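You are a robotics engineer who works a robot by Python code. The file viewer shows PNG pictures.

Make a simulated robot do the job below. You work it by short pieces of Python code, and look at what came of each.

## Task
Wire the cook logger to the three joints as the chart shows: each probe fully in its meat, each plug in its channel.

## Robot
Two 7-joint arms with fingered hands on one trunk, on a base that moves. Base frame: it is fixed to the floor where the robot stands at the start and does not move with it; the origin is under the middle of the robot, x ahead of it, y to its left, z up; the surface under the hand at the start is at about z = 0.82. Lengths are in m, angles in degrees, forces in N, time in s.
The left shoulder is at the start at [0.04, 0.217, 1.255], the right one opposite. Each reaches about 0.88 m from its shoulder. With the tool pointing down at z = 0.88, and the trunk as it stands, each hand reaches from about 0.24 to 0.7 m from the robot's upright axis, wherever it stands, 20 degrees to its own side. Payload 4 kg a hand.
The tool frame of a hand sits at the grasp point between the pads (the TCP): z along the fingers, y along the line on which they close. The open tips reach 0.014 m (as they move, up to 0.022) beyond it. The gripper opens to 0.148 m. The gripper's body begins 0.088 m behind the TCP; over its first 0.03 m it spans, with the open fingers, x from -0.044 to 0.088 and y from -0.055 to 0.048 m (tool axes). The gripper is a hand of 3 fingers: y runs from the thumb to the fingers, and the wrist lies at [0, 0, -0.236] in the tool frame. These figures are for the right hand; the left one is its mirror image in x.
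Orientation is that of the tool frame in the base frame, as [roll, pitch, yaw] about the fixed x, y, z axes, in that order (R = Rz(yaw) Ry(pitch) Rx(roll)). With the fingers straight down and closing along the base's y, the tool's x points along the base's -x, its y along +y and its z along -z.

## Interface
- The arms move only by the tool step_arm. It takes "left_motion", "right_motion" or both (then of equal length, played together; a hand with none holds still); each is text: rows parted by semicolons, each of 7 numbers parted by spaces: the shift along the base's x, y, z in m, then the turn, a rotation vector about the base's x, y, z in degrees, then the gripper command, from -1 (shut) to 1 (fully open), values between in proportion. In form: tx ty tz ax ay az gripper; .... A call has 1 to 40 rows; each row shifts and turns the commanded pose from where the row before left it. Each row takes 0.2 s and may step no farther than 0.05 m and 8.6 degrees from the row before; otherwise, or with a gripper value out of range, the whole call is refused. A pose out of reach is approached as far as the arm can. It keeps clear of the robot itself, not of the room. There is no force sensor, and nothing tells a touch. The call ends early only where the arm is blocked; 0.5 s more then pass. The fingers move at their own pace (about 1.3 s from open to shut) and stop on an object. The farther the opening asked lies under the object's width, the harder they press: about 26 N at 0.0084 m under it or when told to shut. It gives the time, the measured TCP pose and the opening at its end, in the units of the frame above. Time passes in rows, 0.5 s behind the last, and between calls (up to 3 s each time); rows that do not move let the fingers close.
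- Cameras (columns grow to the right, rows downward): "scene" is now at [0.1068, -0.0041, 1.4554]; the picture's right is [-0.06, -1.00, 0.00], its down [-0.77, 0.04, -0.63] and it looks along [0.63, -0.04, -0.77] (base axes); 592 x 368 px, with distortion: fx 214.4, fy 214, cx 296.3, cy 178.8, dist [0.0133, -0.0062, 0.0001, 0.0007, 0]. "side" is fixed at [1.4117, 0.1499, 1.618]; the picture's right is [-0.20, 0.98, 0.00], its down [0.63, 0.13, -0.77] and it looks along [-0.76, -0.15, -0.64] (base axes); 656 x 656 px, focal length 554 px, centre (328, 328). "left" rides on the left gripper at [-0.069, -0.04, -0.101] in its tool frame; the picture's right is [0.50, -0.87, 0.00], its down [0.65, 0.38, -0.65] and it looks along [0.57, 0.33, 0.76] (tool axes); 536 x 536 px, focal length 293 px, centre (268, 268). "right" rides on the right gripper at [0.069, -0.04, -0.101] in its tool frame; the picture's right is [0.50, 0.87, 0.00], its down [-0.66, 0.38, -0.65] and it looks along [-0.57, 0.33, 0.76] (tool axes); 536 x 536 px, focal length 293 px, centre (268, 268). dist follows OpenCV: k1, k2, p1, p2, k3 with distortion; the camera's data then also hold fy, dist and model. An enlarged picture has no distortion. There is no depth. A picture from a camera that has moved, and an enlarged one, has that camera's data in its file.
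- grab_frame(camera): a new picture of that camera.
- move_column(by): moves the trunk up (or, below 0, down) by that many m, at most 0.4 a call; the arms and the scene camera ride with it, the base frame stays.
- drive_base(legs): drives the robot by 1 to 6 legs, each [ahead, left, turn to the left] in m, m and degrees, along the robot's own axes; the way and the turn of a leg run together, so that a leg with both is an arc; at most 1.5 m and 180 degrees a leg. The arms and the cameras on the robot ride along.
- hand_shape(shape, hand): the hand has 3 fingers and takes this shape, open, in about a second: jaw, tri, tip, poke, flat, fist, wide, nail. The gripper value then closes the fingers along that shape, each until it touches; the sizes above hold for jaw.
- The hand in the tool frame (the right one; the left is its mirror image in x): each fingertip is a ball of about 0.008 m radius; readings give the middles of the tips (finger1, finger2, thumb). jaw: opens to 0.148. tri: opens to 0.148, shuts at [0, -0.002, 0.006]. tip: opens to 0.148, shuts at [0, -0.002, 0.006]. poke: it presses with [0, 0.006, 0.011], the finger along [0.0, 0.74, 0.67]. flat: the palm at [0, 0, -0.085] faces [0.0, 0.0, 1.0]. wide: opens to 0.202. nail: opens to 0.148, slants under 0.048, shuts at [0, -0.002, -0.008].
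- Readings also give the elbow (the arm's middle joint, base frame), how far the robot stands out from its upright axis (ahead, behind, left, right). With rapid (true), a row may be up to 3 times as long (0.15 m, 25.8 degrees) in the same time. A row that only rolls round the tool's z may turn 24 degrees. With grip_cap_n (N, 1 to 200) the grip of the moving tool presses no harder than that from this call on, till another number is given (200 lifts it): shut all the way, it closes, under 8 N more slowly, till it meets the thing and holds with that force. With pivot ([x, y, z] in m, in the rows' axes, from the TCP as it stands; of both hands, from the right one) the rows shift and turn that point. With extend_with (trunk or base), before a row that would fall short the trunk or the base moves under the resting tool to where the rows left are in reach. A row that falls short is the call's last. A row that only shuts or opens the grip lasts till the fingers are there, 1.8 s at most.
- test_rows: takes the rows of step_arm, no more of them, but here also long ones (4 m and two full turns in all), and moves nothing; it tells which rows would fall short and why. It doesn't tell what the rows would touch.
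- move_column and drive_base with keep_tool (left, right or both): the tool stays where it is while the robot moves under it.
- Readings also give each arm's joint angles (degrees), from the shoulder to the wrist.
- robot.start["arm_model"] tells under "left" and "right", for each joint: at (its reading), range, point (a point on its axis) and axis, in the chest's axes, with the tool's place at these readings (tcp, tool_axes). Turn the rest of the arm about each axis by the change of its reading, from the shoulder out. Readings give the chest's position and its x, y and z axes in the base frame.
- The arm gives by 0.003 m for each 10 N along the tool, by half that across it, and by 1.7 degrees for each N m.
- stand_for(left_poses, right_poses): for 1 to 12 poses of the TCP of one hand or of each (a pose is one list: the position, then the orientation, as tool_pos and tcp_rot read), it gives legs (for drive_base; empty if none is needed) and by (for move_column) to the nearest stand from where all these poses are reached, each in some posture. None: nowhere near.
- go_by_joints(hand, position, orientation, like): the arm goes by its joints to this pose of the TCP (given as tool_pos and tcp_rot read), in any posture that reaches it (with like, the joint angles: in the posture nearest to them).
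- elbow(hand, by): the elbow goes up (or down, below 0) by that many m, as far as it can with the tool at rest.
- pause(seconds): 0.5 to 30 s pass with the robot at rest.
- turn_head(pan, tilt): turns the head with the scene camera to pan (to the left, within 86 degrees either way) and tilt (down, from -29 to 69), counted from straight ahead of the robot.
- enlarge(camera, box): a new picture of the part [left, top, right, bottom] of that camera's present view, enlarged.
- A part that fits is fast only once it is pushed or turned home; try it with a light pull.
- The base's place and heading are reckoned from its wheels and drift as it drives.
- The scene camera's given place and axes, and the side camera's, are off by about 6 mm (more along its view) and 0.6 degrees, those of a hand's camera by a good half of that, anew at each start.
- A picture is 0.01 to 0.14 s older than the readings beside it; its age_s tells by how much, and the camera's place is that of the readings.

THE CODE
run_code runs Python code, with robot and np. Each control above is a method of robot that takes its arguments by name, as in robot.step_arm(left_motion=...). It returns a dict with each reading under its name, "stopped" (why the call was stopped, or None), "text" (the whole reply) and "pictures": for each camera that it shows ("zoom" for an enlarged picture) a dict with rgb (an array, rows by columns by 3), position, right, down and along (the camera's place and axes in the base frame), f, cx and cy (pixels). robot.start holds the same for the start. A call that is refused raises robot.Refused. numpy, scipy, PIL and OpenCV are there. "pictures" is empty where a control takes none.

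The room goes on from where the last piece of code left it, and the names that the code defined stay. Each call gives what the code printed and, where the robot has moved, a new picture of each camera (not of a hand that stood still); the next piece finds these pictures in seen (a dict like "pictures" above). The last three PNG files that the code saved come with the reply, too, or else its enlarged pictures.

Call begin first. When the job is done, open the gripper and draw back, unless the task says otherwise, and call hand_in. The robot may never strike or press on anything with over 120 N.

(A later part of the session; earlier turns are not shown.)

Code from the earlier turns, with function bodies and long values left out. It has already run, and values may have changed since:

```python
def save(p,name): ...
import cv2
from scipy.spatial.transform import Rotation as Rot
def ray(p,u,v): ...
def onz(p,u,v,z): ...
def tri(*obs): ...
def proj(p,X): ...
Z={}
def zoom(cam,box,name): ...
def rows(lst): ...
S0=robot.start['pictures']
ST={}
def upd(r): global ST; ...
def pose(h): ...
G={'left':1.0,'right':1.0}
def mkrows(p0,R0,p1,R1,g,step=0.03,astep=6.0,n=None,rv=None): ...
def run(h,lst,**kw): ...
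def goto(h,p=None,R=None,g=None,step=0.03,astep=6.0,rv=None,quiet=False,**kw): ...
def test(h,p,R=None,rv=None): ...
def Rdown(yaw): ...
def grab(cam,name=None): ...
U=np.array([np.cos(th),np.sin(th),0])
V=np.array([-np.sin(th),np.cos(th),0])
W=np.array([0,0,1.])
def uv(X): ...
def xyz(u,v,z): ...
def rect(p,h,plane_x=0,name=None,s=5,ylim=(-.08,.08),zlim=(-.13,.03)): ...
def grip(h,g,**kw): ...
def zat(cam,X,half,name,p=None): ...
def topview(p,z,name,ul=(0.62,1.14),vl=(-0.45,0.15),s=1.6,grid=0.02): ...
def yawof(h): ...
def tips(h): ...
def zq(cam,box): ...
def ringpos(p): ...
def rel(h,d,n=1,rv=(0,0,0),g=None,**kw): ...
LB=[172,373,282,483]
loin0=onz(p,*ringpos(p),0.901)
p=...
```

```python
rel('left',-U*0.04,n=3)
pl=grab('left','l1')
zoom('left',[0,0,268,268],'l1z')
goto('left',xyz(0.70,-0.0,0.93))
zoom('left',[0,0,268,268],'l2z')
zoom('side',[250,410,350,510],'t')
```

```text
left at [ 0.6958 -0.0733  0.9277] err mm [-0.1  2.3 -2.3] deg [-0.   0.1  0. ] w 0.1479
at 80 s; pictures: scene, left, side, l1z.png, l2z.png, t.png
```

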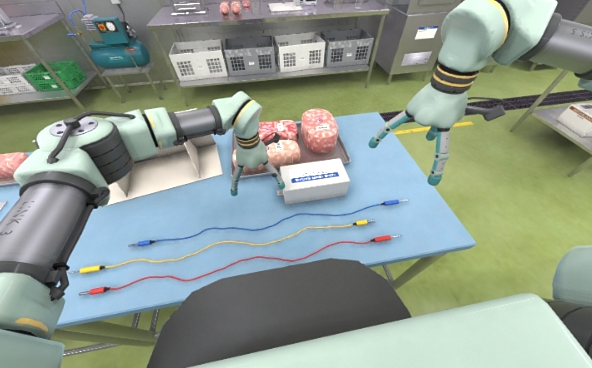

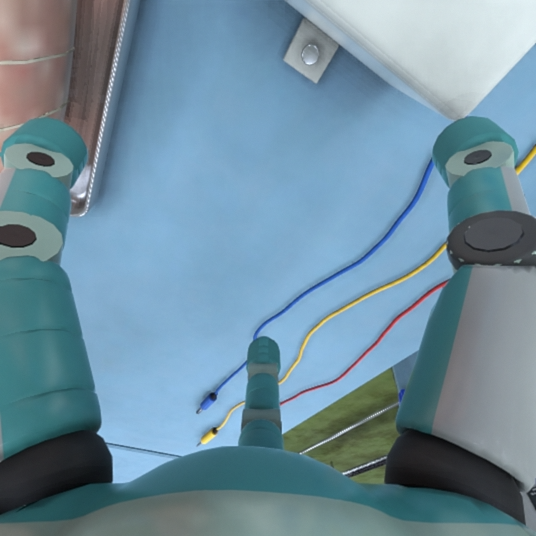

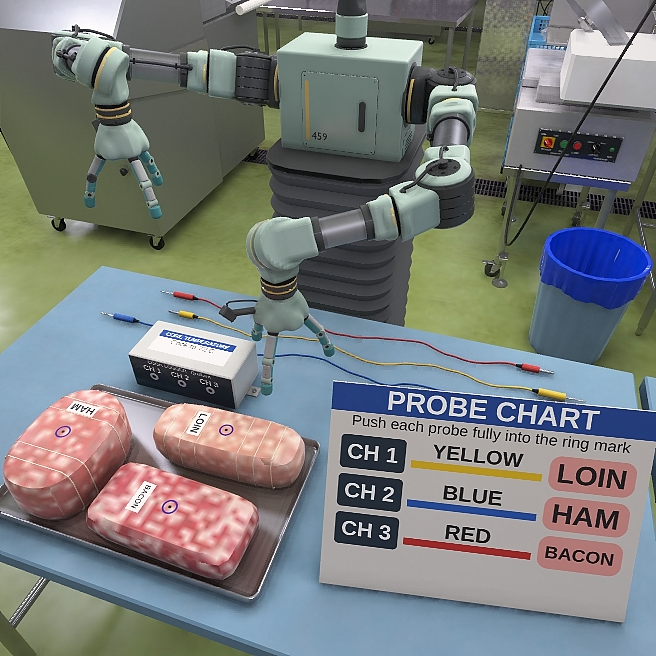

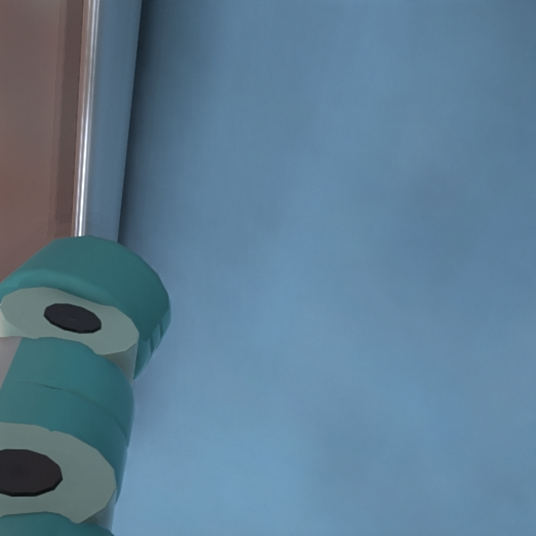

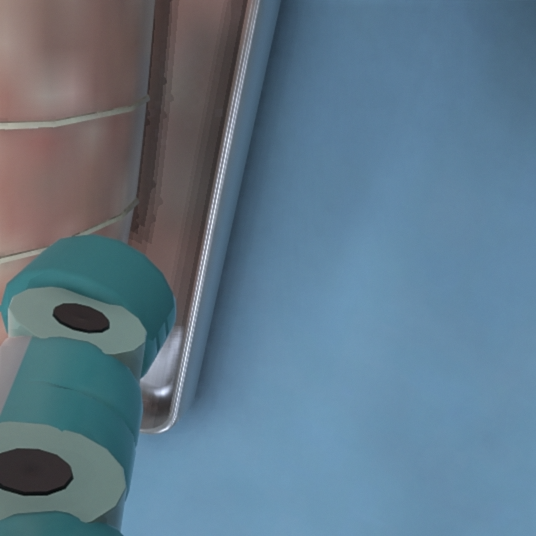

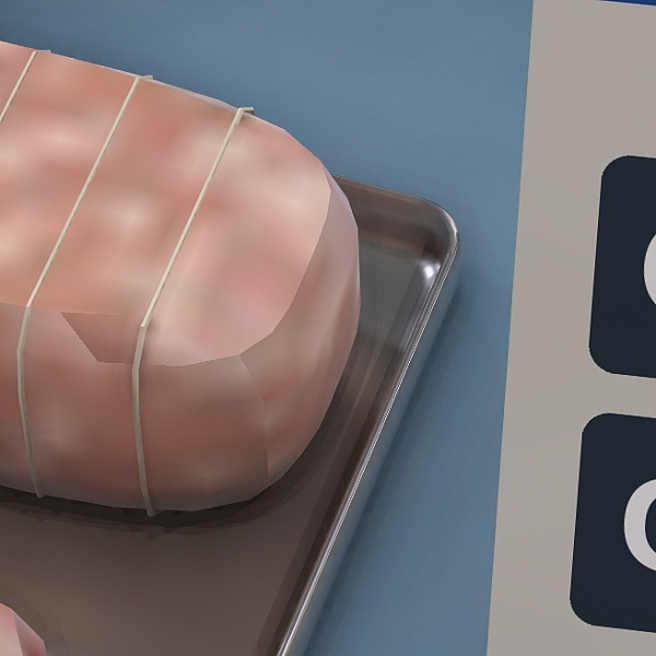

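```python
goto('left',xyz(0.62,0.05,1.15))
CAMT={'right':(np.array([0.069,-0.04,-0.101]),np.array([[0.5,0.866,0],[-0.655,0.378,-0.654],[-0.567,0.327,0.756]]).T),
      'left':(np.array([-0.069,-0.04,-0.101]),np.array([[0.5,-0.866,0],[0.655,0.378,-0.654],[0.567,0.327,0.756]]).T)}
# exact nominal mount from the data
for h in ['left','right']:
    p=grab(h); t,R=pose(h)
    C=np.array([p['right'],p['down'],p['along']]).T
    print(h,R.T@(p['position']-t),R.T@C)
def lookat(h,cpos,T,roll=0):
    al=T-cpos; al/=np.linalg.norm(al)
    # picture's down is mostly world up (fingers hang below the camera)
    dn=W-al*(al@W); dn/=np.linalg.norm(dn); rt=np.cross(dn,al)
    C=np.array([rt,dn,al]).T@Rot.from_euler('z',roll,degrees=True).as_matrix()
    o,Cm=CAMT[h]; R=Rot.from_matrix(C@Cm.T).as_matrix()
    return cpos-R@o,R
def reach(h,p,R,n=8):
    p0,R0=pose(h)
    t=robot.test_rows(**{h+'_motion':rows(mkrows(p0,R0,p,R,G[h],n=n))})['text']
    return t.startswith('every row'),t
RINGS={'loin':xyz(0.865,-0.0405,0.901),'ham':xyz(0.968,-0.275,0.932),'bacon':xyz(1.013,-0.065,0.886)}
def findring(cam,p,X,half=None):
    u,v=proj(p,X); H_,W_=p['rgb'].shape[:2]
    dist=np.linalg.norm(X-p['position'])
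    half=half or max(46,p['f']*0.03/dist)
    if not(15<u<W_-15 and 15<v<H_-15): return None
    hh=half*H_/W_
    uc=min(max(u,half),W_-half); vc=min(max(v,hh),H_-hh)
    z=zq(cam,[uc-half,vc-hh,uc+half,vc+hh])
    im=z['rgb'].astype(int); m=((im[...,2]-im[...,1])>35)&(im[...,2]>im[...,0]+5)&(im[...,1]<120)&(im[...,0]>im[...,1])
    n,lab,st,cen=cv2.connectedComponentsWithStats(m.astype('u1'))
    if n<2: return None
    i=1+np.argmax(st[1:,4]); ys,xs=np.nonzero(lab==i)
    if len(xs)<100: return None
    cs,_=cv2.findContours((lab==i).astype('u1'),cv2.RETR_CCOMP,cv2.CHAIN_APPROX_NONE)
    cs=sorted(cs,key=len)[::-1]
    if len(cs)<2 or len(cs[1])<0.5*len(cs[0]): return None
    e=[cv2.fitEllipse(k) for k in cs[:2]]
    cx,cy=(np.array(e[0][0])+np.array(e[1][0]))/2+0.5
    return z,cx,cy
OBS=[]
def observe(cam,vid):
    p=grab(cam); got=[]
    for k,X in RINGS.items():
        f=findring(cam,p,X)
        if f:
            z,cx,cy=f
            OBS.append(dict(cam=cam,vid=vid,pt=k,x=(cx-z['cx'])/z['f'],y=(cy-z['cy'])/z['f'],pos=np.array(z['position']),C=np.array([z['right'],z['down'],z['along']]).T,tcp=pose(cam)[0] if cam in('left','right') else None)); got.append(k)
    return got
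print(observe('side','side'),observe('scene','scene0'))
```

```text
left at [ 0.6226 -0.0194  1.1524] err mm [ 0.8 -2.1  2.4] deg [0. 0. 0.] w 0.1479
left [-0.0676 -0.0389 -0.1005] [[ 0.4983  0.6567  0.5662]
 [-0.8671  0.3758  0.3271]
 [ 0.0021 -0.6538  0.7566]]
right [ 0.0687 -0.0383 -0.1005] [[ 0.4989 -0.6547 -0.5679]
 [ 0.8666  0.3772  0.3264]
 [ 0.0005 -0.655   0.7556]]
['loin', 'ham', 'bacon'] ['loin', 'ham', 'bacon']
at 82 s; pictures: scene, left, side, 111_zoom.png, 112_zoom.png, 113_zoom.png
```

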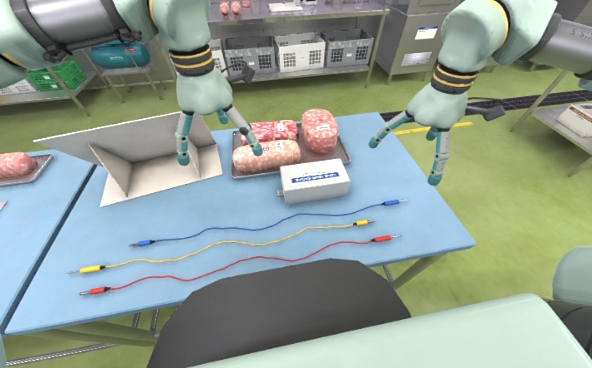

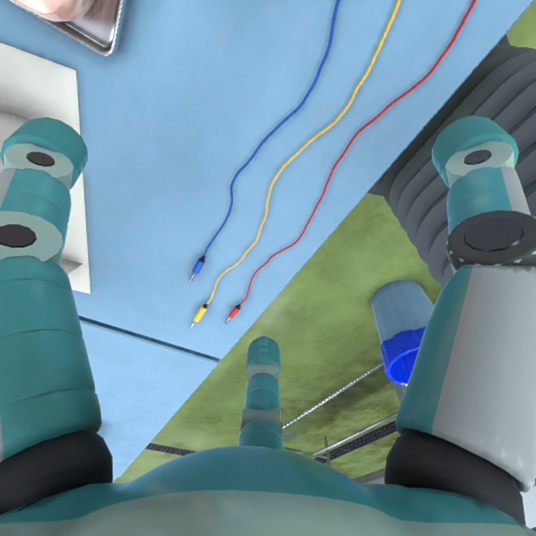

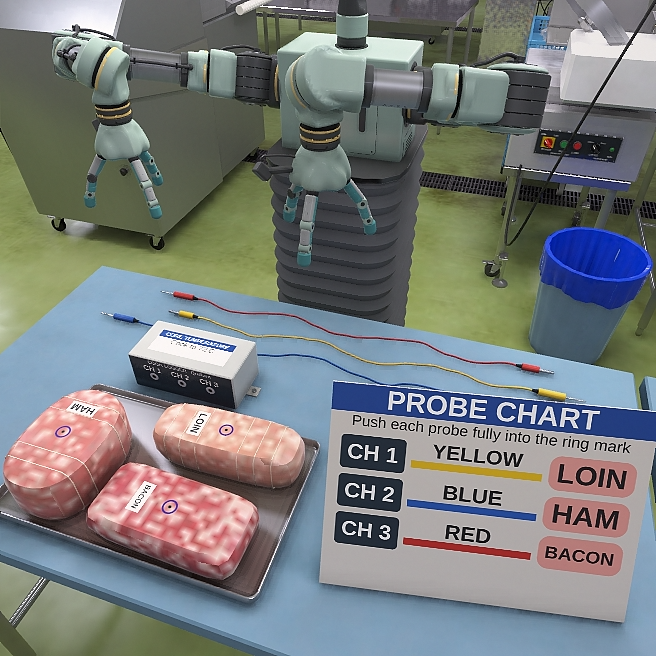

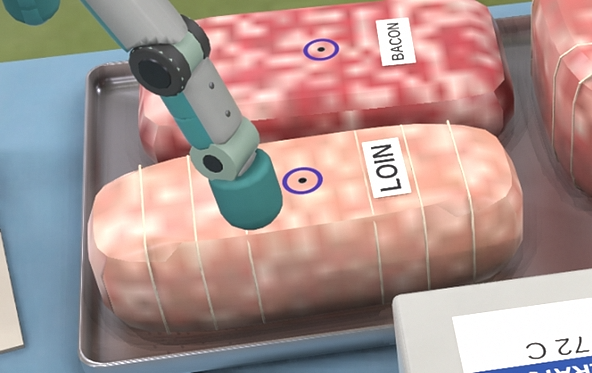

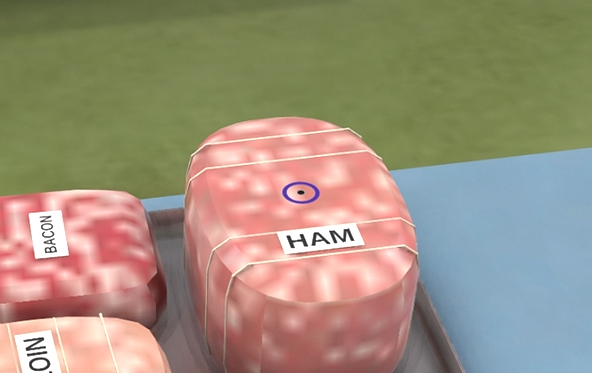

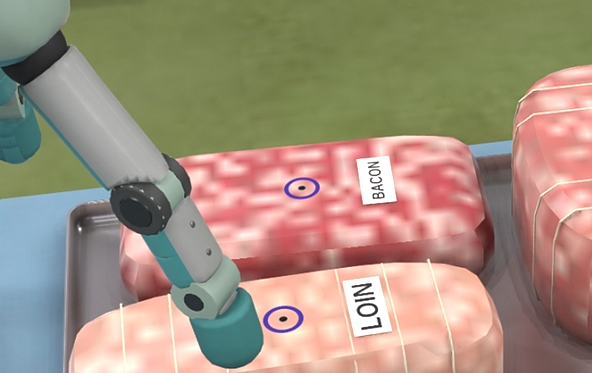

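```python
CAMT={'right':(np.array([0.069,-0.04,-0.101]),Rot.from_matrix(np.array([[0.5,0.866,0],[-0.655,0.378,-0.654],[-0.567,0.327,0.756]]).T).as_matrix()),
      'left':(np.array([-0.069,-0.04,-0.101]),Rot.from_matrix(np.array([[0.5,-0.866,0],[0.655,0.378,-0.654],[0.567,0.327,0.756]]).T).as_matrix())}
def findring(cam,p,X,half=None):
    u,v=proj(p,X); H_,W_=p['rgb'].shape[:2]
    dist=np.linalg.norm(X-p['position'])
    if (X-p['position'])@p['along']<0.03: return None
    half=half or max(46,p['f']*0.03/dist)
    if not(15<u<W_-15 and 15<v<H_-15): return None
    hh=half*H_/W_
    uc=min(max(u,half),W_-half); vc=min(max(v,hh),H_-hh)
    z=zq(cam,[uc-half,vc-hh,uc+half,vc+hh])
    im=z['rgb'].astype(int); m=((im[...,2]-im[...,1])>35)&(im[...,2]>im[...,0]+5)&(im[...,1]<120)&(im[...,0]>im[...,1])
    n,lab,st,cen=cv2.connectedComponentsWithStats(m.astype('u1'))
    c0=proj(z,X)
    ids=[i for i in range(1,n) if st[i,4]>100]
    if not ids: return None
    i=min(ids,key=lambda i:np.linalg.norm(cen[i]-c0))
    if np.linalg.norm(cen[i]-c0)>z['f']*0.025/dist: return None
    cs,_=cv2.findContours((lab==i).astype('u1'),cv2.RETR_CCOMP,cv2.CHAIN_APPROX_NONE)
    cs=sorted(cs,key=len)[::-1]
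    if len(cs)<2 or len(cs[1])<0.5*len(cs[0]): return None
    e=[cv2.fitEllipse(k) for k in cs[:2]]
    cx,cy=(np.array(e[0][0])+np.array(e[1][0]))/2+0.5
    return z,cx,cy
goto('left',xyz(0.48,0.36,1.18),Rdown(180-6.2))
OBS=[]; print(observe('side','side'),observe('scene','scene0'))
Tc=xyz(0.93,-0.14,0.90)
views=[((0.62,-0.25,1.25),0,0),((0.70,-0.10,1.18),25,0.05),((0.72,-0.35,1.17),-25,-0.03),((0.76,-0.22,1.16),0,0.08),((0.68,-0.42,1.28),20,0.1),((0.64,-0.12,1.30),-30,0.08),((0.76,-0.30,1.22),-40,0.08),((0.75,-0.15,1.24),40,0.1),((0.74,-0.2,1.13),10,0.06),((0.70,-0.45,1.16),0,0.06)]
for i,(cp,roll,up) in enumerate(views):
    p,R=lookat('right',xyz(*cp),Tc+W*up,roll)
    ok,t=reach('right',p,R)
    print(i,uv(p),R[:,2],ok,'' if ok else t[:150])
```

```text
left at [0.5144 0.3077 1.1791] err mm [-1.7  1.6 -0.9] deg [-0.2 -0.5 -0. ] w 0.1479
['loin', 'ham', 'bacon'] ['loin', 'ham', 'bacon']
0 [ 0.699  -0.2218  1.1524] [ 0.0399  0.0095 -0.9992] True 
1 [ 0.7871 -0.1125  1.0861] [ 0.1943  0.2319 -0.9531] True 
2 [ 0.7829 -0.2903  1.0749] [ 0.2594 -0.1462 -0.9546] True 
3 [ 0.8403 -0.182   1.0669] [ 0.0883  0.0305 -0.9956] True 
4 [ 0.7449 -0.3441  1.1988] [ 0.0272  0.326  -0.945 ] True 
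5 [ 0.7223 -0.1284  1.2014] [ 0.03   -0.3377 -0.9408] True 
6 [ 0.8254 -0.2434  1.1247] [ 0.3875 -0.2344 -0.8916] True 
7 [ 0.8234 -0.1421  1.1346] [ 0.0755  0.4173 -0.9056] True 
8 [ 0.8294 -0.1705  1.0422] [ 0.1316  0.1423 -0.981 ] True 
9 [ 0.7663 -0.3604  1.0957] [ 0.2515  0.2719 -0.9289] True
at 86 s; pictures: scene, left, side, 121_zoom.png, 122_zoom.png, 123_zoom.png
```

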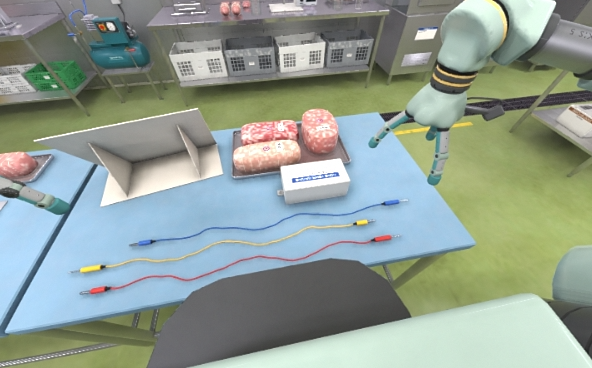

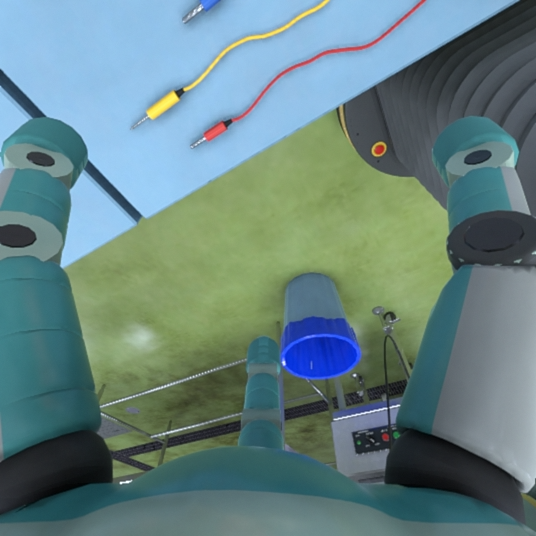

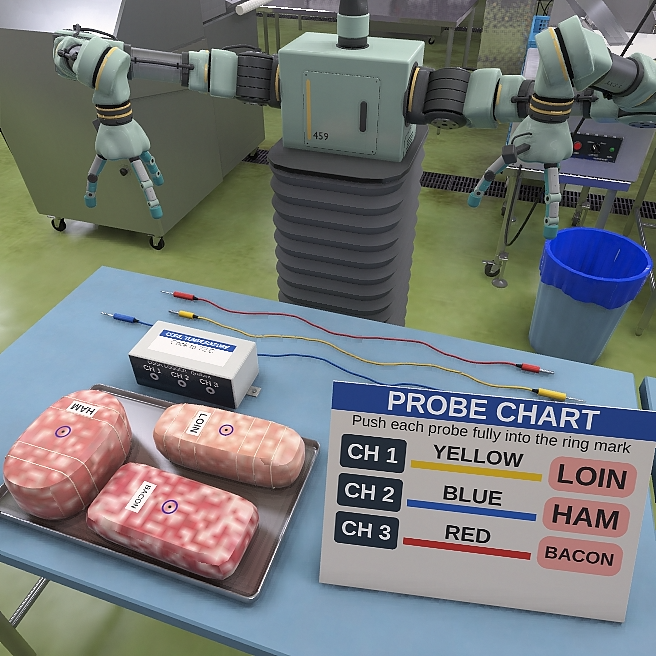

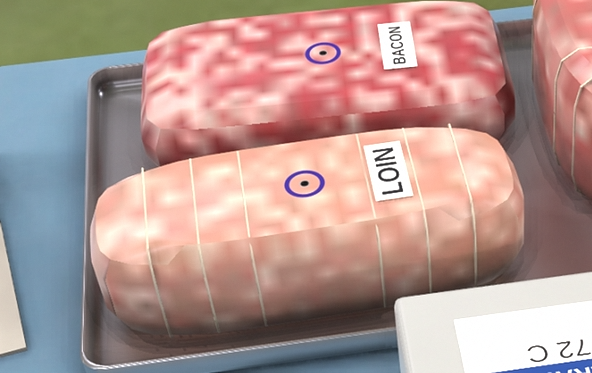

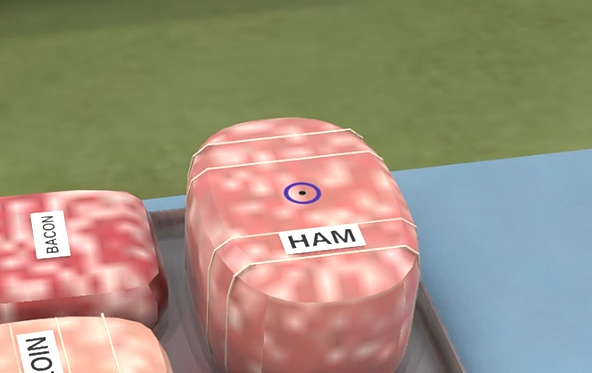

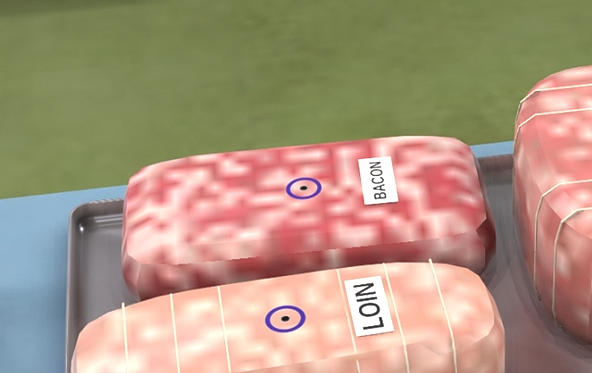

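```python
for i,(cp,roll,up) in enumerate(views):
    p,R=lookat('right',xyz(*cp),Tc+W*up,roll)
    ok,t=reach('right',p,R)
    if not ok: print(i,'skip'); continue
    goto('right',p,R,quiet=True)
    print(i,observe('right','r%d'%i),np.round((pose('right')[0]-p)*1000,1))
for j,(tp,yaw) in enumerate([((0.80,-0.25,1.15),250),((0.80,-0.22,1.2),280),((0.78,-0.10,1.18),160),((0.79,-0.2,1.1),215)]):
    p=xyz(*tp); R=Rot.from_rotvec(-V*np.radians(15)).as_matrix()@Rdown(yaw)
    ok,t=reach('right',p,R)
    if not ok: print(j,'skip',t[:100]); continue
    goto('right',p,R,quiet=True)
    print(j,observe('right','rr%d'%j),np.round((pose('right')[0]-p)*1000,1))
goto('right',xyz(0.52,-0.45,1.15),Rdown(180-6.2+30))
```

```text
0 ['loin', 'ham', 'bacon'] [ 1.1 -0.3 -2.3]
1 ['loin', 'ham', 'bacon'] [-1.1  2.3  1.8]
2 ['loin', 'ham', 'bacon'] [-0.8 -2.4  1.9]
3 ['loin', 'ham', 'bacon'] [ 2.   1.8 -0.3]
4 ['loin', 'ham', 'bacon'] [-0.5 -2.7 -2. ]
5 ['loin', 'ham', 'bacon'] [-1.2  3.3  1.6]
6 ['loin', 'ham', 'bacon'] [-0.4 -2.3 -0.7]
7 skip
8 ['loin', 'ham', 'bacon'] [ 1.  -0.3 -1.5]
9 ['loin', 'ham', 'bacon'] [-0.4 -0.4  2. ]
0 ['loin', 'ham', 'bacon'] [ 0.9 -0.3  0.3]
1 ['loin', 'bacon'] [-0.8  1.  -0.6]
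2 ['loin', 'ham', 'bacon'] [ 2.4 -1.6  0.8]
3 ['loin', 'ham', 'bacon'] [-1.8  1.1  0.1]
right at [ 0.4672 -0.5063  1.1496] err mm [-1.2 -2.8 -0.4] deg [ 0.3 -0.3  0.3] w 0.1473
at 125 s; pictures: scene, right, side, 210_zoom.png, 211_zoom.png, 212_zoom.png
```

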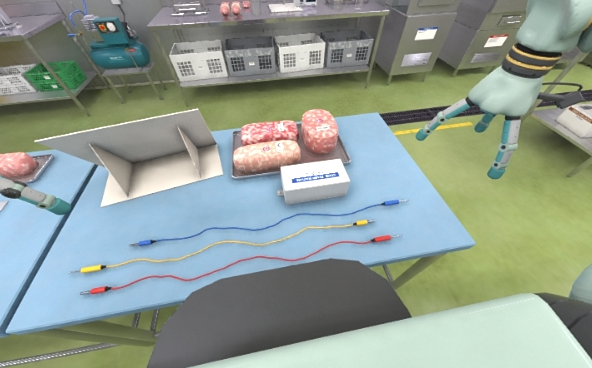

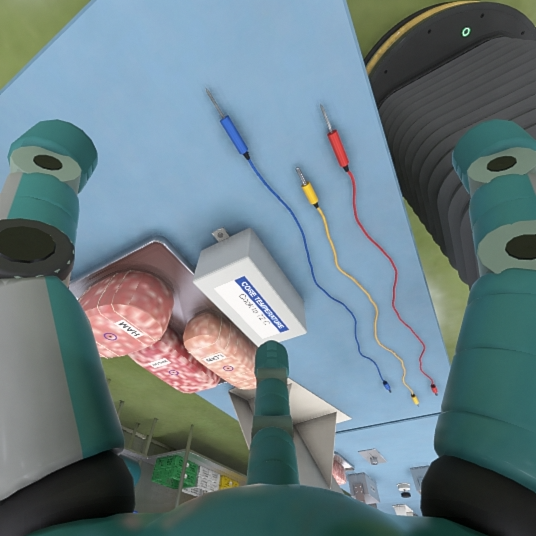

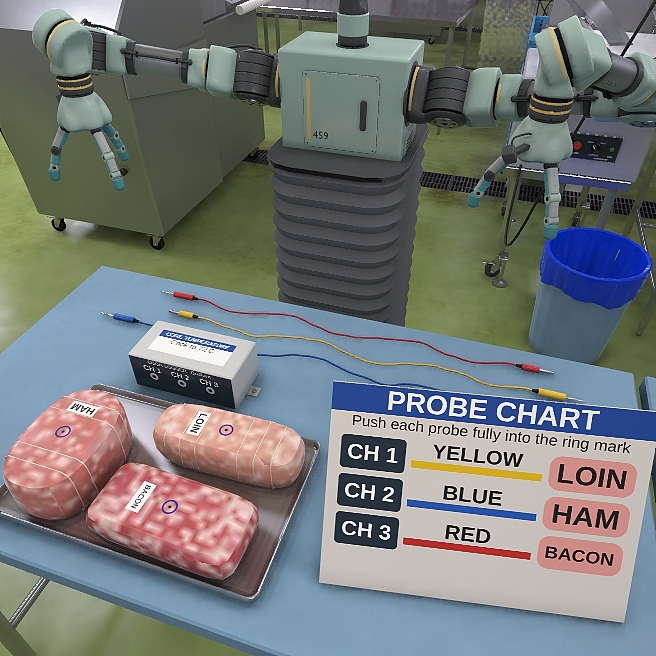

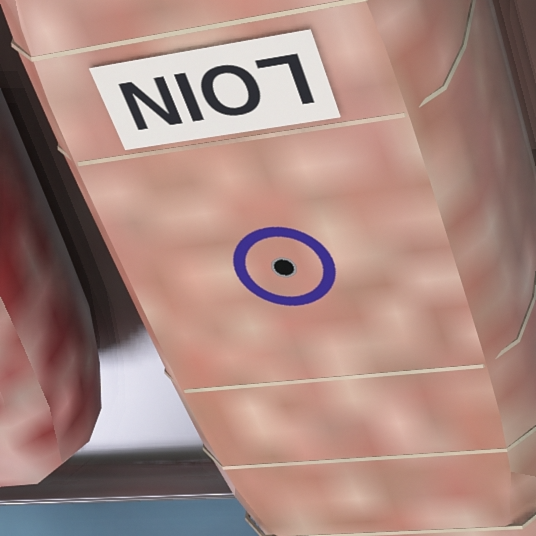

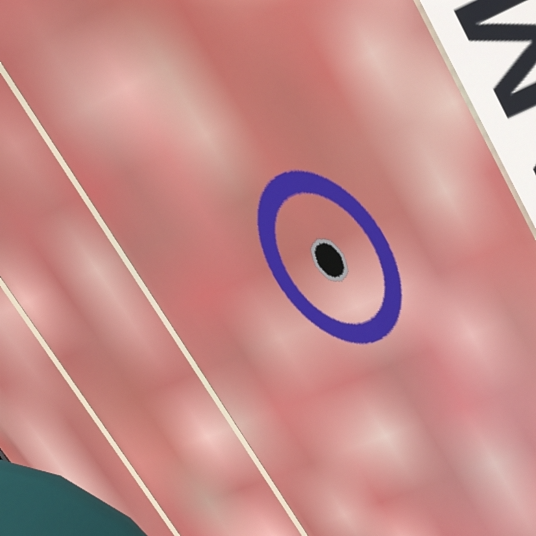

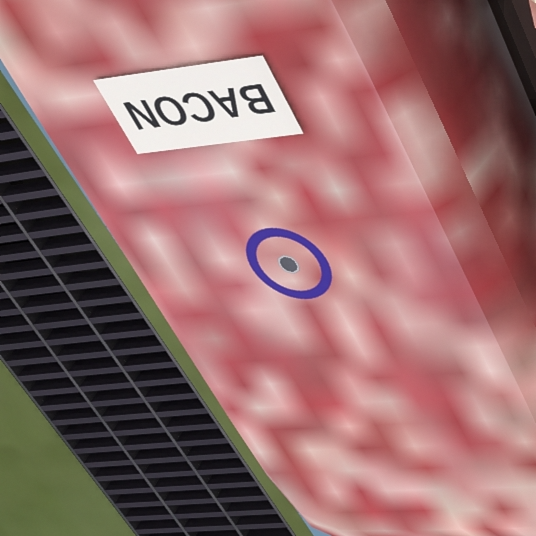

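```python
viewsL=[((0.62,-0.05,1.28),0,0),((0.66,-0.15,1.22),25,0.05),((0.68,0.0,1.25),-25,0.0),((0.70,-0.08,1.18),0,0.08),((0.62,-0.2,1.30),20,0.1),((0.60,0.1,1.32),-30,0.08),((0.70,-0.10,1.26),-40,0.08),((0.66,-0.05,1.24),40,0.1),((0.71,-0.04,1.16),10,0.06),((0.72,0.02,1.3),0,-0.05)]
goto('left',xyz(0.6,0.1,1.2),Rdown(180-6.2-80),quiet=True)
goto('left',xyz(0.65,0.0,1.2),Rdown(180-6.2-150),quiet=True)
for i,(cp,roll,up) in enumerate(viewsL):
    p,R=lookat('left',xyz(*cp),Tc+W*up,roll)
    ok,t=reach('left',p,R)
    if not ok: print(i,'skip',uv(p),t[:100]); continue
    goto('left',p,R,quiet=True)
    print(i,uv(p),observe('left','l%d'%i),np.round((pose('left')[0]-p)*1000,1))
```

```text
0 skip [ 0.6957 -0.0721  1.1783] left hand would fall short: row 1, 2, 3, 4, 5, 6, 7, 8 (row 1: joint 7 at its end (1 is at the shoul
1 skip [ 0.747  -0.1445  1.1254] left hand would fall short: row 1, 2, 3, 4, 5, 6, 7, 8 (row 1: joint 7 at its end (1 is at the shoul
2 skip [ 0.7463 -0.0401  1.1472] left hand would fall short: row 1, 2, 3, 4, 5, 6, 7, 8 (row 1: joint 7 at its end (1 is at the shoul
3 skip [ 0.7915 -0.104   1.0928] left hand would fall short: row 1, 2, 3, 4, 5, 6, 7, 8 (row 1: joint 7 at its end (1 is at the shoul
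4 skip [ 0.7075 -0.1812  1.2075] left hand would fall short: row 1, 2, 3, 4, 5, 6, 7, 8 (row 1: joint 7 at its end (1 is at the shoul
5 skip [0.6755 0.0413 1.2339] left hand would fall short: row 1, 2, 3, 4, 5, 6, 7, 8 (row 1: joint 7 at its end (1 is at the shoul
6 skip [ 0.7772 -0.1173  1.1585] left hand would fall short: row 2, 4, 5, 6, 7, 8 (row 2: joint 7 at its end (1 is at the shoulder); 
7 skip [ 0.7516 -0.0768  1.1537] left hand would fall short: row 1, 2, 3, 4, 5, 6, 7, 8 (row 1: joint 7 at its end (1 is at the shoul
8 skip [ 0.7972 -0.0787  1.0736] left hand would fall short: row 1, 2, 3, 4, 5, 6, 7, 8 (row 1: joint 7 at its end (1 is at the shoul
9 skip [ 0.7677 -0.0165  1.1862] left hand would fall short: row 1, 2, 3, 4, 5, 6, 7, 8 (row 1: joint 7 at its end (1 is at the shoul
at 132 s; pictures: scene, left, side
```

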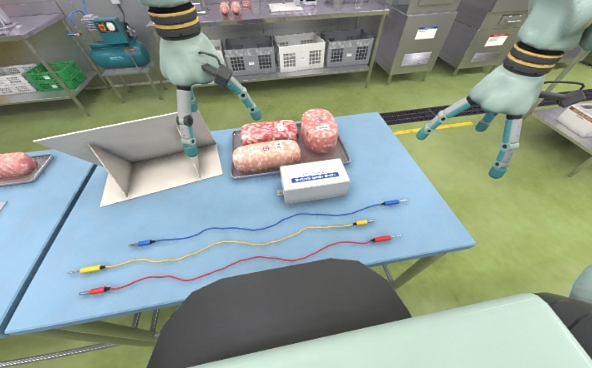

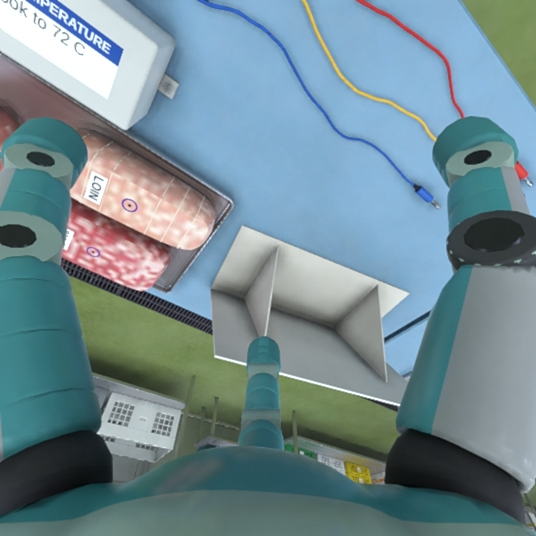

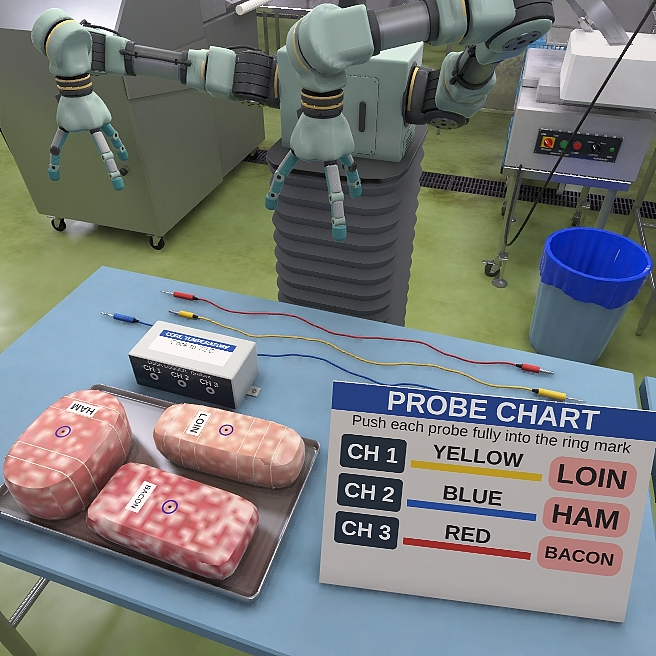

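```python
print(ST['left_joint angles'],yawof('left'))
goto('left',xyz(0.62,0.02,1.2),rv=[0,0,(330-6-(yawof('left')%360))],astep=8)
print(ST['left_joint angles'],yawof('left'))
for i,(cp,roll,up) in enumerate(viewsL):
    p,R=lookat('left',xyz(*cp),Tc+W*up,roll)
    ok,t=reach('left',p,R)
    if not ok: print(i,'skip',uv(p),t[:100]); continue
    goto('left',p,R,quiet=True)
    print(i,uv(p),observe('left','l%d'%i),np.round((pose('left')[0]-p)*1000,1))
```

```text
[129.9, 20.5, -115.7, 93.2, -82.4, 95.8, -171.5] 59.9
left at [ 0.619  -0.0479  1.1991] err mm [ 0.5 -0.8 -0.9] deg [-0.1  0.3  0.1] w 0.1479
[136.4, 12.2, -126.8, 90.8, -66.8, 85.8, 91.0] -35.9
0 [ 0.6957 -0.0721  1.1783] ['loin', 'ham', 'bacon'] [-0.9 -1.8  0. ]
1 skip [ 0.747  -0.1445  1.1254] left hand would fall short: row 6, 7, 8 (row 6: joint 2 at its end (1 is at the shoulder); short by 
2 [ 0.7463 -0.0401  1.1472] ['loin', 'ham', 'bacon'] [1.6 0.8 0.6]
3 [ 0.7915 -0.104   1.0928] ['loin', 'ham', 'bacon'] [ 2.6 -2.5  0.6]
4 skip [ 0.7075 -0.1812  1.2075] left hand would fall short: row 4, 5, 6, 7, 8 (row 4: joint 2 at its end (1 is at the shoulder); sho
5 [0.6755 0.0413 1.2339] ['loin', 'ham', 'bacon'] [-2.8  1.5  0.5]
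6 [ 0.7772 -0.1173  1.1585] ['loin', 'ham', 'bacon'] [-2.5  3.3 -0.8]
7 [ 0.7516 -0.0768  1.1537] ['loin', 'ham', 'bacon'] [ 4.2 -0.3 -0.8]
8 [ 0.7972 -0.0787  1.0736] ['loin', 'ham', 'bacon'] [-1.8 -1.5  3.1]
9 skip [ 0.7677 -0.0165  1.1862] left hand would fall short: row 4, 5, 6, 7, 8 (row 4: the arm is stretched; short by 0.004 m and 1.0
at 155 s; pictures: scene, left, side, 270_zoom.png, 271_zoom.png, 272_zoom.png
```

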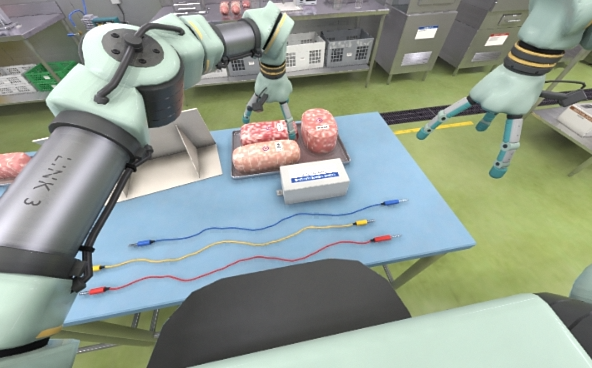

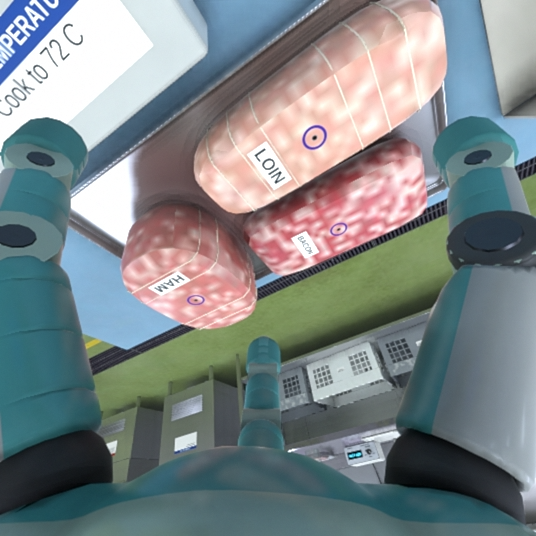

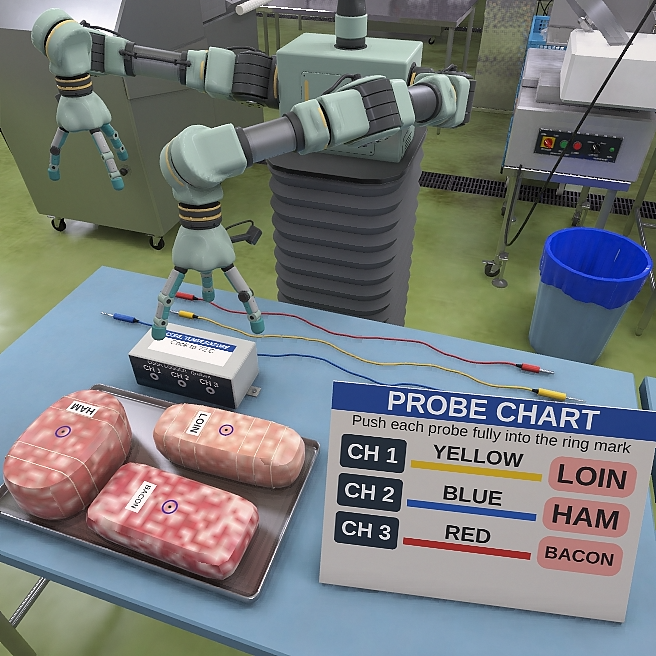

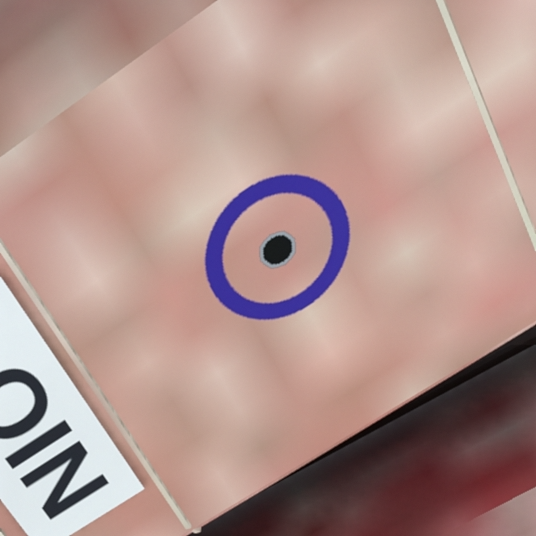

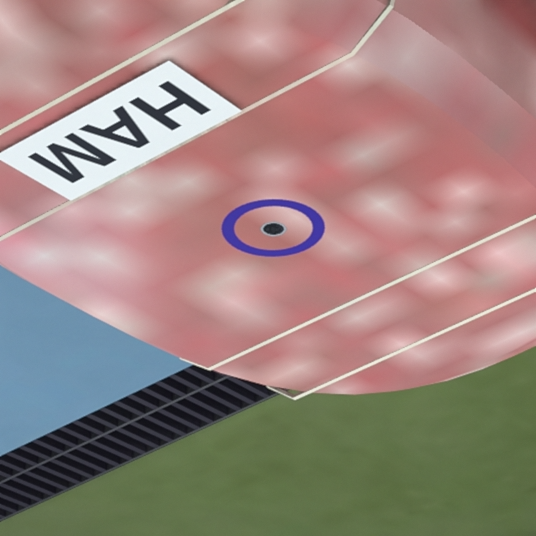

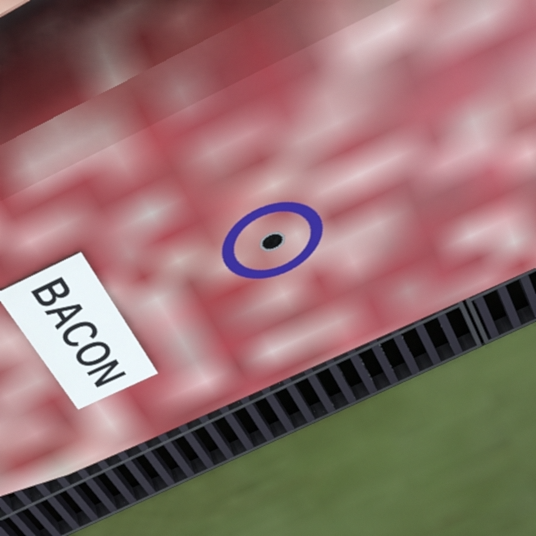

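```python
goto('left',xyz(0.62,0.05,1.15),Rdown(324),quiet=True)
from scipy.optimize import least_squares
def fitcal(OBS,sp=0.0008,sa=0.1):
    cams=['right','left','side','scene']; pts=list(RINGS); vids=sorted({o['vid'] for o in OBS if o['cam']!='side'})
    def unpack(x):
        cal={c:x[6*i:6*i+6] for i,c in enumerate(cams)}; k=24
        P={p:x[k+3*i:k+3*i+3] for i,p in enumerate(pts)}; k+=3*len(pts)
        Vw={v:x[k+6*i:k+6*i+6] for i,v in enumerate(vids)}
        return cal,P,Vw
    def res(x):
        cal,P,Vw=unpack(x); r=[]
        for o in OBS:
            e=cal[o['cam']]+(Vw[o['vid']] if o['vid'] in Vw else 0)
            pos=o['pos']+o['C']@e[:3]; C=o['C']@Rot.from_rotvec(e[3:]).as_matrix()
            d=C.T@(P[o['pt']]-pos); r+=[(d[0]/d[2]-o['x'])/0.0004,(d[1]/d[2]-o['y'])/0.0004]
        for c in cams:
            s=(0.003,0.3) if c in('left','right') else (0.006,0.6)
            r+=list(cal[c][:3]/s[0])+list(cal[c][3:]/np.radians(s[1]))
        for v in vids: r+=list(Vw[v][:3]/sp)+list(Vw[v][3:]/np.radians(sa))
        return np.array(r)
    x0=np.r_[np.zeros(24),np.concatenate([RINGS[p] for p in pts]),np.zeros(6*len(vids))]
    s=least_squares(res,x0,x_scale=0.001); cal,P,Vw=unpack(s.x)
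    cov=np.linalg.inv(s.jac.T@s.jac); sd=np.sqrt(np.diag(cov))
    for i,c in enumerate(cams): print(c,np.round(cal[c][:3]*1000,1),np.round(np.degrees(cal[c][3:]),2),'sd',np.round(sd[6*i:6*i+3]*1000,1),np.round(np.degrees(sd[6*i+3:6*i+6]),2))
    for p in pts: print(p,uv(P[p]))
    A=np.array(list(Vw.values())); print('view rms',A[:,:3].std(0)*1000,np.degrees(A[:,3:].std(0)),'chi2',2*s.cost,'dof',2*len(OBS)-9)
    return cal,P
cal,Pn=fitcal(OBS)
cal,Pn=fitcal(OBS,0.0004,0.05)
```

```text
right [-1.3 -1.7  3.3] [-0.17 -0.31 -0.35] sd [0.5 0.7 1. ] [0.07 0.08 0.11]
left [2.  1.3 1.2] [-0.   -0.19 -0.08] sd [0.8 0.8 1.1] [0.09 0.1  0.11]
side [ 1.  -0.5  4.6] [-0.1  -0.05 -0.33] sd [3.6 4.6 2.9] [0.28 0.22 0.16]
scene [ 0.6  5.7 -0.8] [ 0.09 -0.52  0.33] sd [3.2 3.1 2.7] [0.22 0.22 0.18]
loin [ 0.8652 -0.0386  0.8989]
ham [ 0.9662 -0.272   0.9238]
bacon [ 1.012  -0.0622  0.8821]
view rms [0.3775 0.4558 0.4823] [0.05   0.0417 0.0345] chi2 47.63227136744907 dof 121
right [-1.5 -2.6  3.7] [-0.24 -0.27 -0.4 ] sd [0.4 0.5 0.6] [0.05 0.06 0.08]
left [1.6 0.6 1.7] [-0.06 -0.14 -0.1 ] sd [0.6 0.6 0.7] [0.07 0.07 0.08]
side [ 1.4 -0.8  5.4] [-0.14 -0.08 -0.36] sd [3.5 4.6 2.6] [0.28 0.22 0.15]
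scene [ 1.1  6.5 -0.2] [ 0.12 -0.55  0.31] sd [3.2 3.  2.3] [0.2  0.2  0.14]
loin [ 0.8652 -0.0387  0.8984]
ham [ 0.9664 -0.2719  0.9234]
bacon [ 1.012  -0.0621  0.8818]
view rms [0.3451 0.3983 0.2883] [0.0458 0.0389 0.0218] chi2 119.84572685666465 dof 121
at 158 s; pictures: scene, left, side
```

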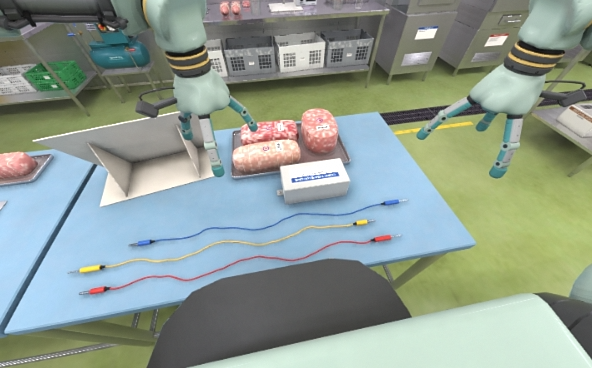

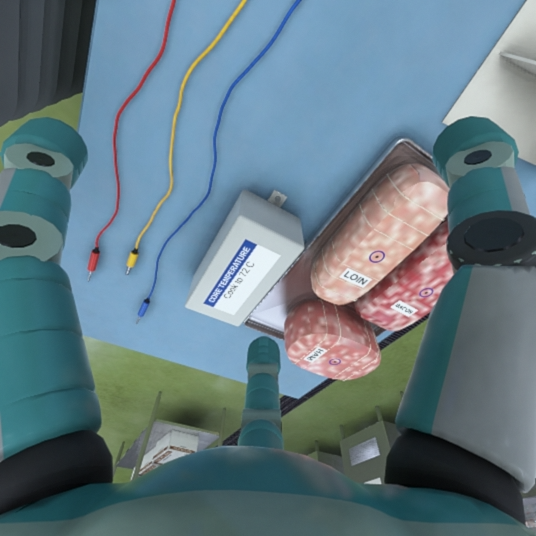

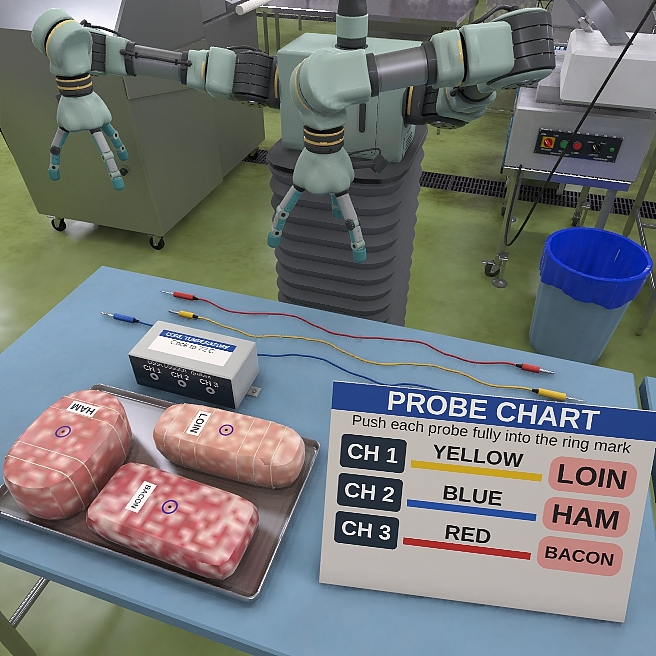

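```python
CAL={k:v.copy() for k,v in cal.items()}
RINGS={k:v.copy() for k,v in Pn.items()}
def fix(p,cam):
    if p.get('fixed'): return p
    e=CAL[cam]; C=np.array([p['right'],p['down'],p['along']]).T
    q=dict(p); q['raw']=(np.array(p['position']),C); q['position']=p['position']+C@e[:3]
    C2=Rot.from_matrix(C).as_matrix()@Rot.from_rotvec(e[3:]).as_matrix()
    q['right'],q['down'],q['along']=C2.T; q['fixed']=True; q['cam']=cam
    return q
# nominal mounts from the data
for h in ['left','right']:
    os_=np.array([ (Rot.from_matrix(o['C']@CAMT[h][1].T).as_matrix()).T@(o['pos']-o['tcp']) for o in OBS if o['cam']==h and o['pt']=='loin'])
    print(h,os_.mean(0),os_.std(0))
def grab(cam,name=None):
    p=fix(robot.grab_frame(camera=cam)['pictures'][cam],cam)
    if name: Z[name]=p
    return p
def zq(cam,box):
    return fix(robot.enlarge(camera=cam,box=[int(round(b)) for b in box])['pictures']['zoom'],cam)
def zoom(cam,box,name):
    p=zq(cam,box); Z[name]=p; save(p,name+'.png'); return p
def cpose(h,p=None):
    p=p or grab(h); pos,C=p['raw']; R=Rot.from_matrix(C@CAMT[h][1].T).as_matrix()
    return pos-R@CAMT[h][0],R
side=fix(S0['side'],'side'); a=fix(Z['a'],'side'); b=fix(Z['b'],'side'); s3=fix(Z['s3'],'side'); g1z=fix(Z['g1z'],'right'); g2z=fix(Z['g2z'],'right')
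for nm,o1,o2,o3 in [('ch1',(171,372),(348,218),(438,170)),('ch2',(278,399),(273,219),(345,171)),('ch3',(387,427),(199,219),(251,172)),('bot+v',(484,497),(150,204),(189,158)),('bot-v',(105,400),(396,203),(486,155)),('top+v',(472,381),(126,244),(164,198))]:
    X,e=tri((a,*o1),(g1z,*o2),(g2z,*o3)); print(nm,uv(X),e)
for nm,o1,o2,o3 in [('yel tip',(369,356),(406,379),(468,377)),('red tip',(329,263),(439,412),(499,414))]:
    X,e=tri((b,*o1),(g1z,*o2),(g2z,*o3)); print(nm,uv(X),e)
print(cpose('left')[0],pose('left')[0])
```

```text
left [-0.0694 -0.0404 -0.1005] [0.0009 0.0008 0.0009]
right [ 0.0685 -0.04   -0.1001] [0.0012 0.0009 0.0008]
ch1 [ 0.7612 -0.2464  0.8609] [0.0005, 0.0006, 0.0006]
ch2 [ 0.761  -0.1869  0.8606] [0.0006, 0.0004, 0.0008]
ch3 [ 0.7612 -0.1272  0.8601] [0.0004, 0.0002, 0.0005]
bot+v [ 0.7606 -0.0803  0.8251] [0.0008, 0.0011, 0.0018]
bot-v [ 0.7598 -0.2937  0.8248] [0.0003, 0.0014, 0.0015]
top+v [ 0.7593 -0.0794  0.9021] [0.0026, 0.0012, 0.0014]
yel tip [ 0.5353 -0.3545  0.8255] [0.0013, 0.0002, 0.0011]
red tip [ 0.4715 -0.4139  0.8259] [0.0002, 0.0011, 0.0009]
[ 0.6226 -0.0147  1.1485] [ 0.6217 -0.0153  1.1498]
at 158 s; pictures: none, as the robot has not moved
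```

```python
CAMT['left']=(np.array([-0.069,-0.040,-0.1005]),CAMT['left'][1]); CAMT['right']=(np.array([0.069,-0.040,-0.1005]),CAMT['right'][1])
def pose(h): 
    return cpose(h)
goto('left',xyz(0.695,0.02,0.95),Rdown(23.8))
goto('left',xyz(0.698,0.02,0.86),step=0.02)
goto('left',xyz(0.698,0.02,0.8375),step=0.01)
print([uv(t) for t in tips('left')])
zoom('left',[168,200,368,400],'t')
```

```text
left at [ 0.6926 -0.0564  0.9474] err mm [-0.5 -1.2 -2.6] deg [ 0.3  0.4 -0. ] w 0.1479
left at [ 0.6963 -0.0534  0.861 ] err mm [0.2 2.1 1. ] deg [-0.1  0.1 -0.1] w 0.1479
left at [ 0.6956 -0.0549  0.838 ] err mm [-0.5  0.6  0.5] deg [ 0.1 -0.1 -0. ] w 0.1479
[array([ 0.6563, -0.05  ,  0.8323]), array([0.7795, 0.0201, 0.832 ]), array([0.6567, 0.0919, 0.8324])]
at 163 s; pictures: scene, left, side, t.png
```

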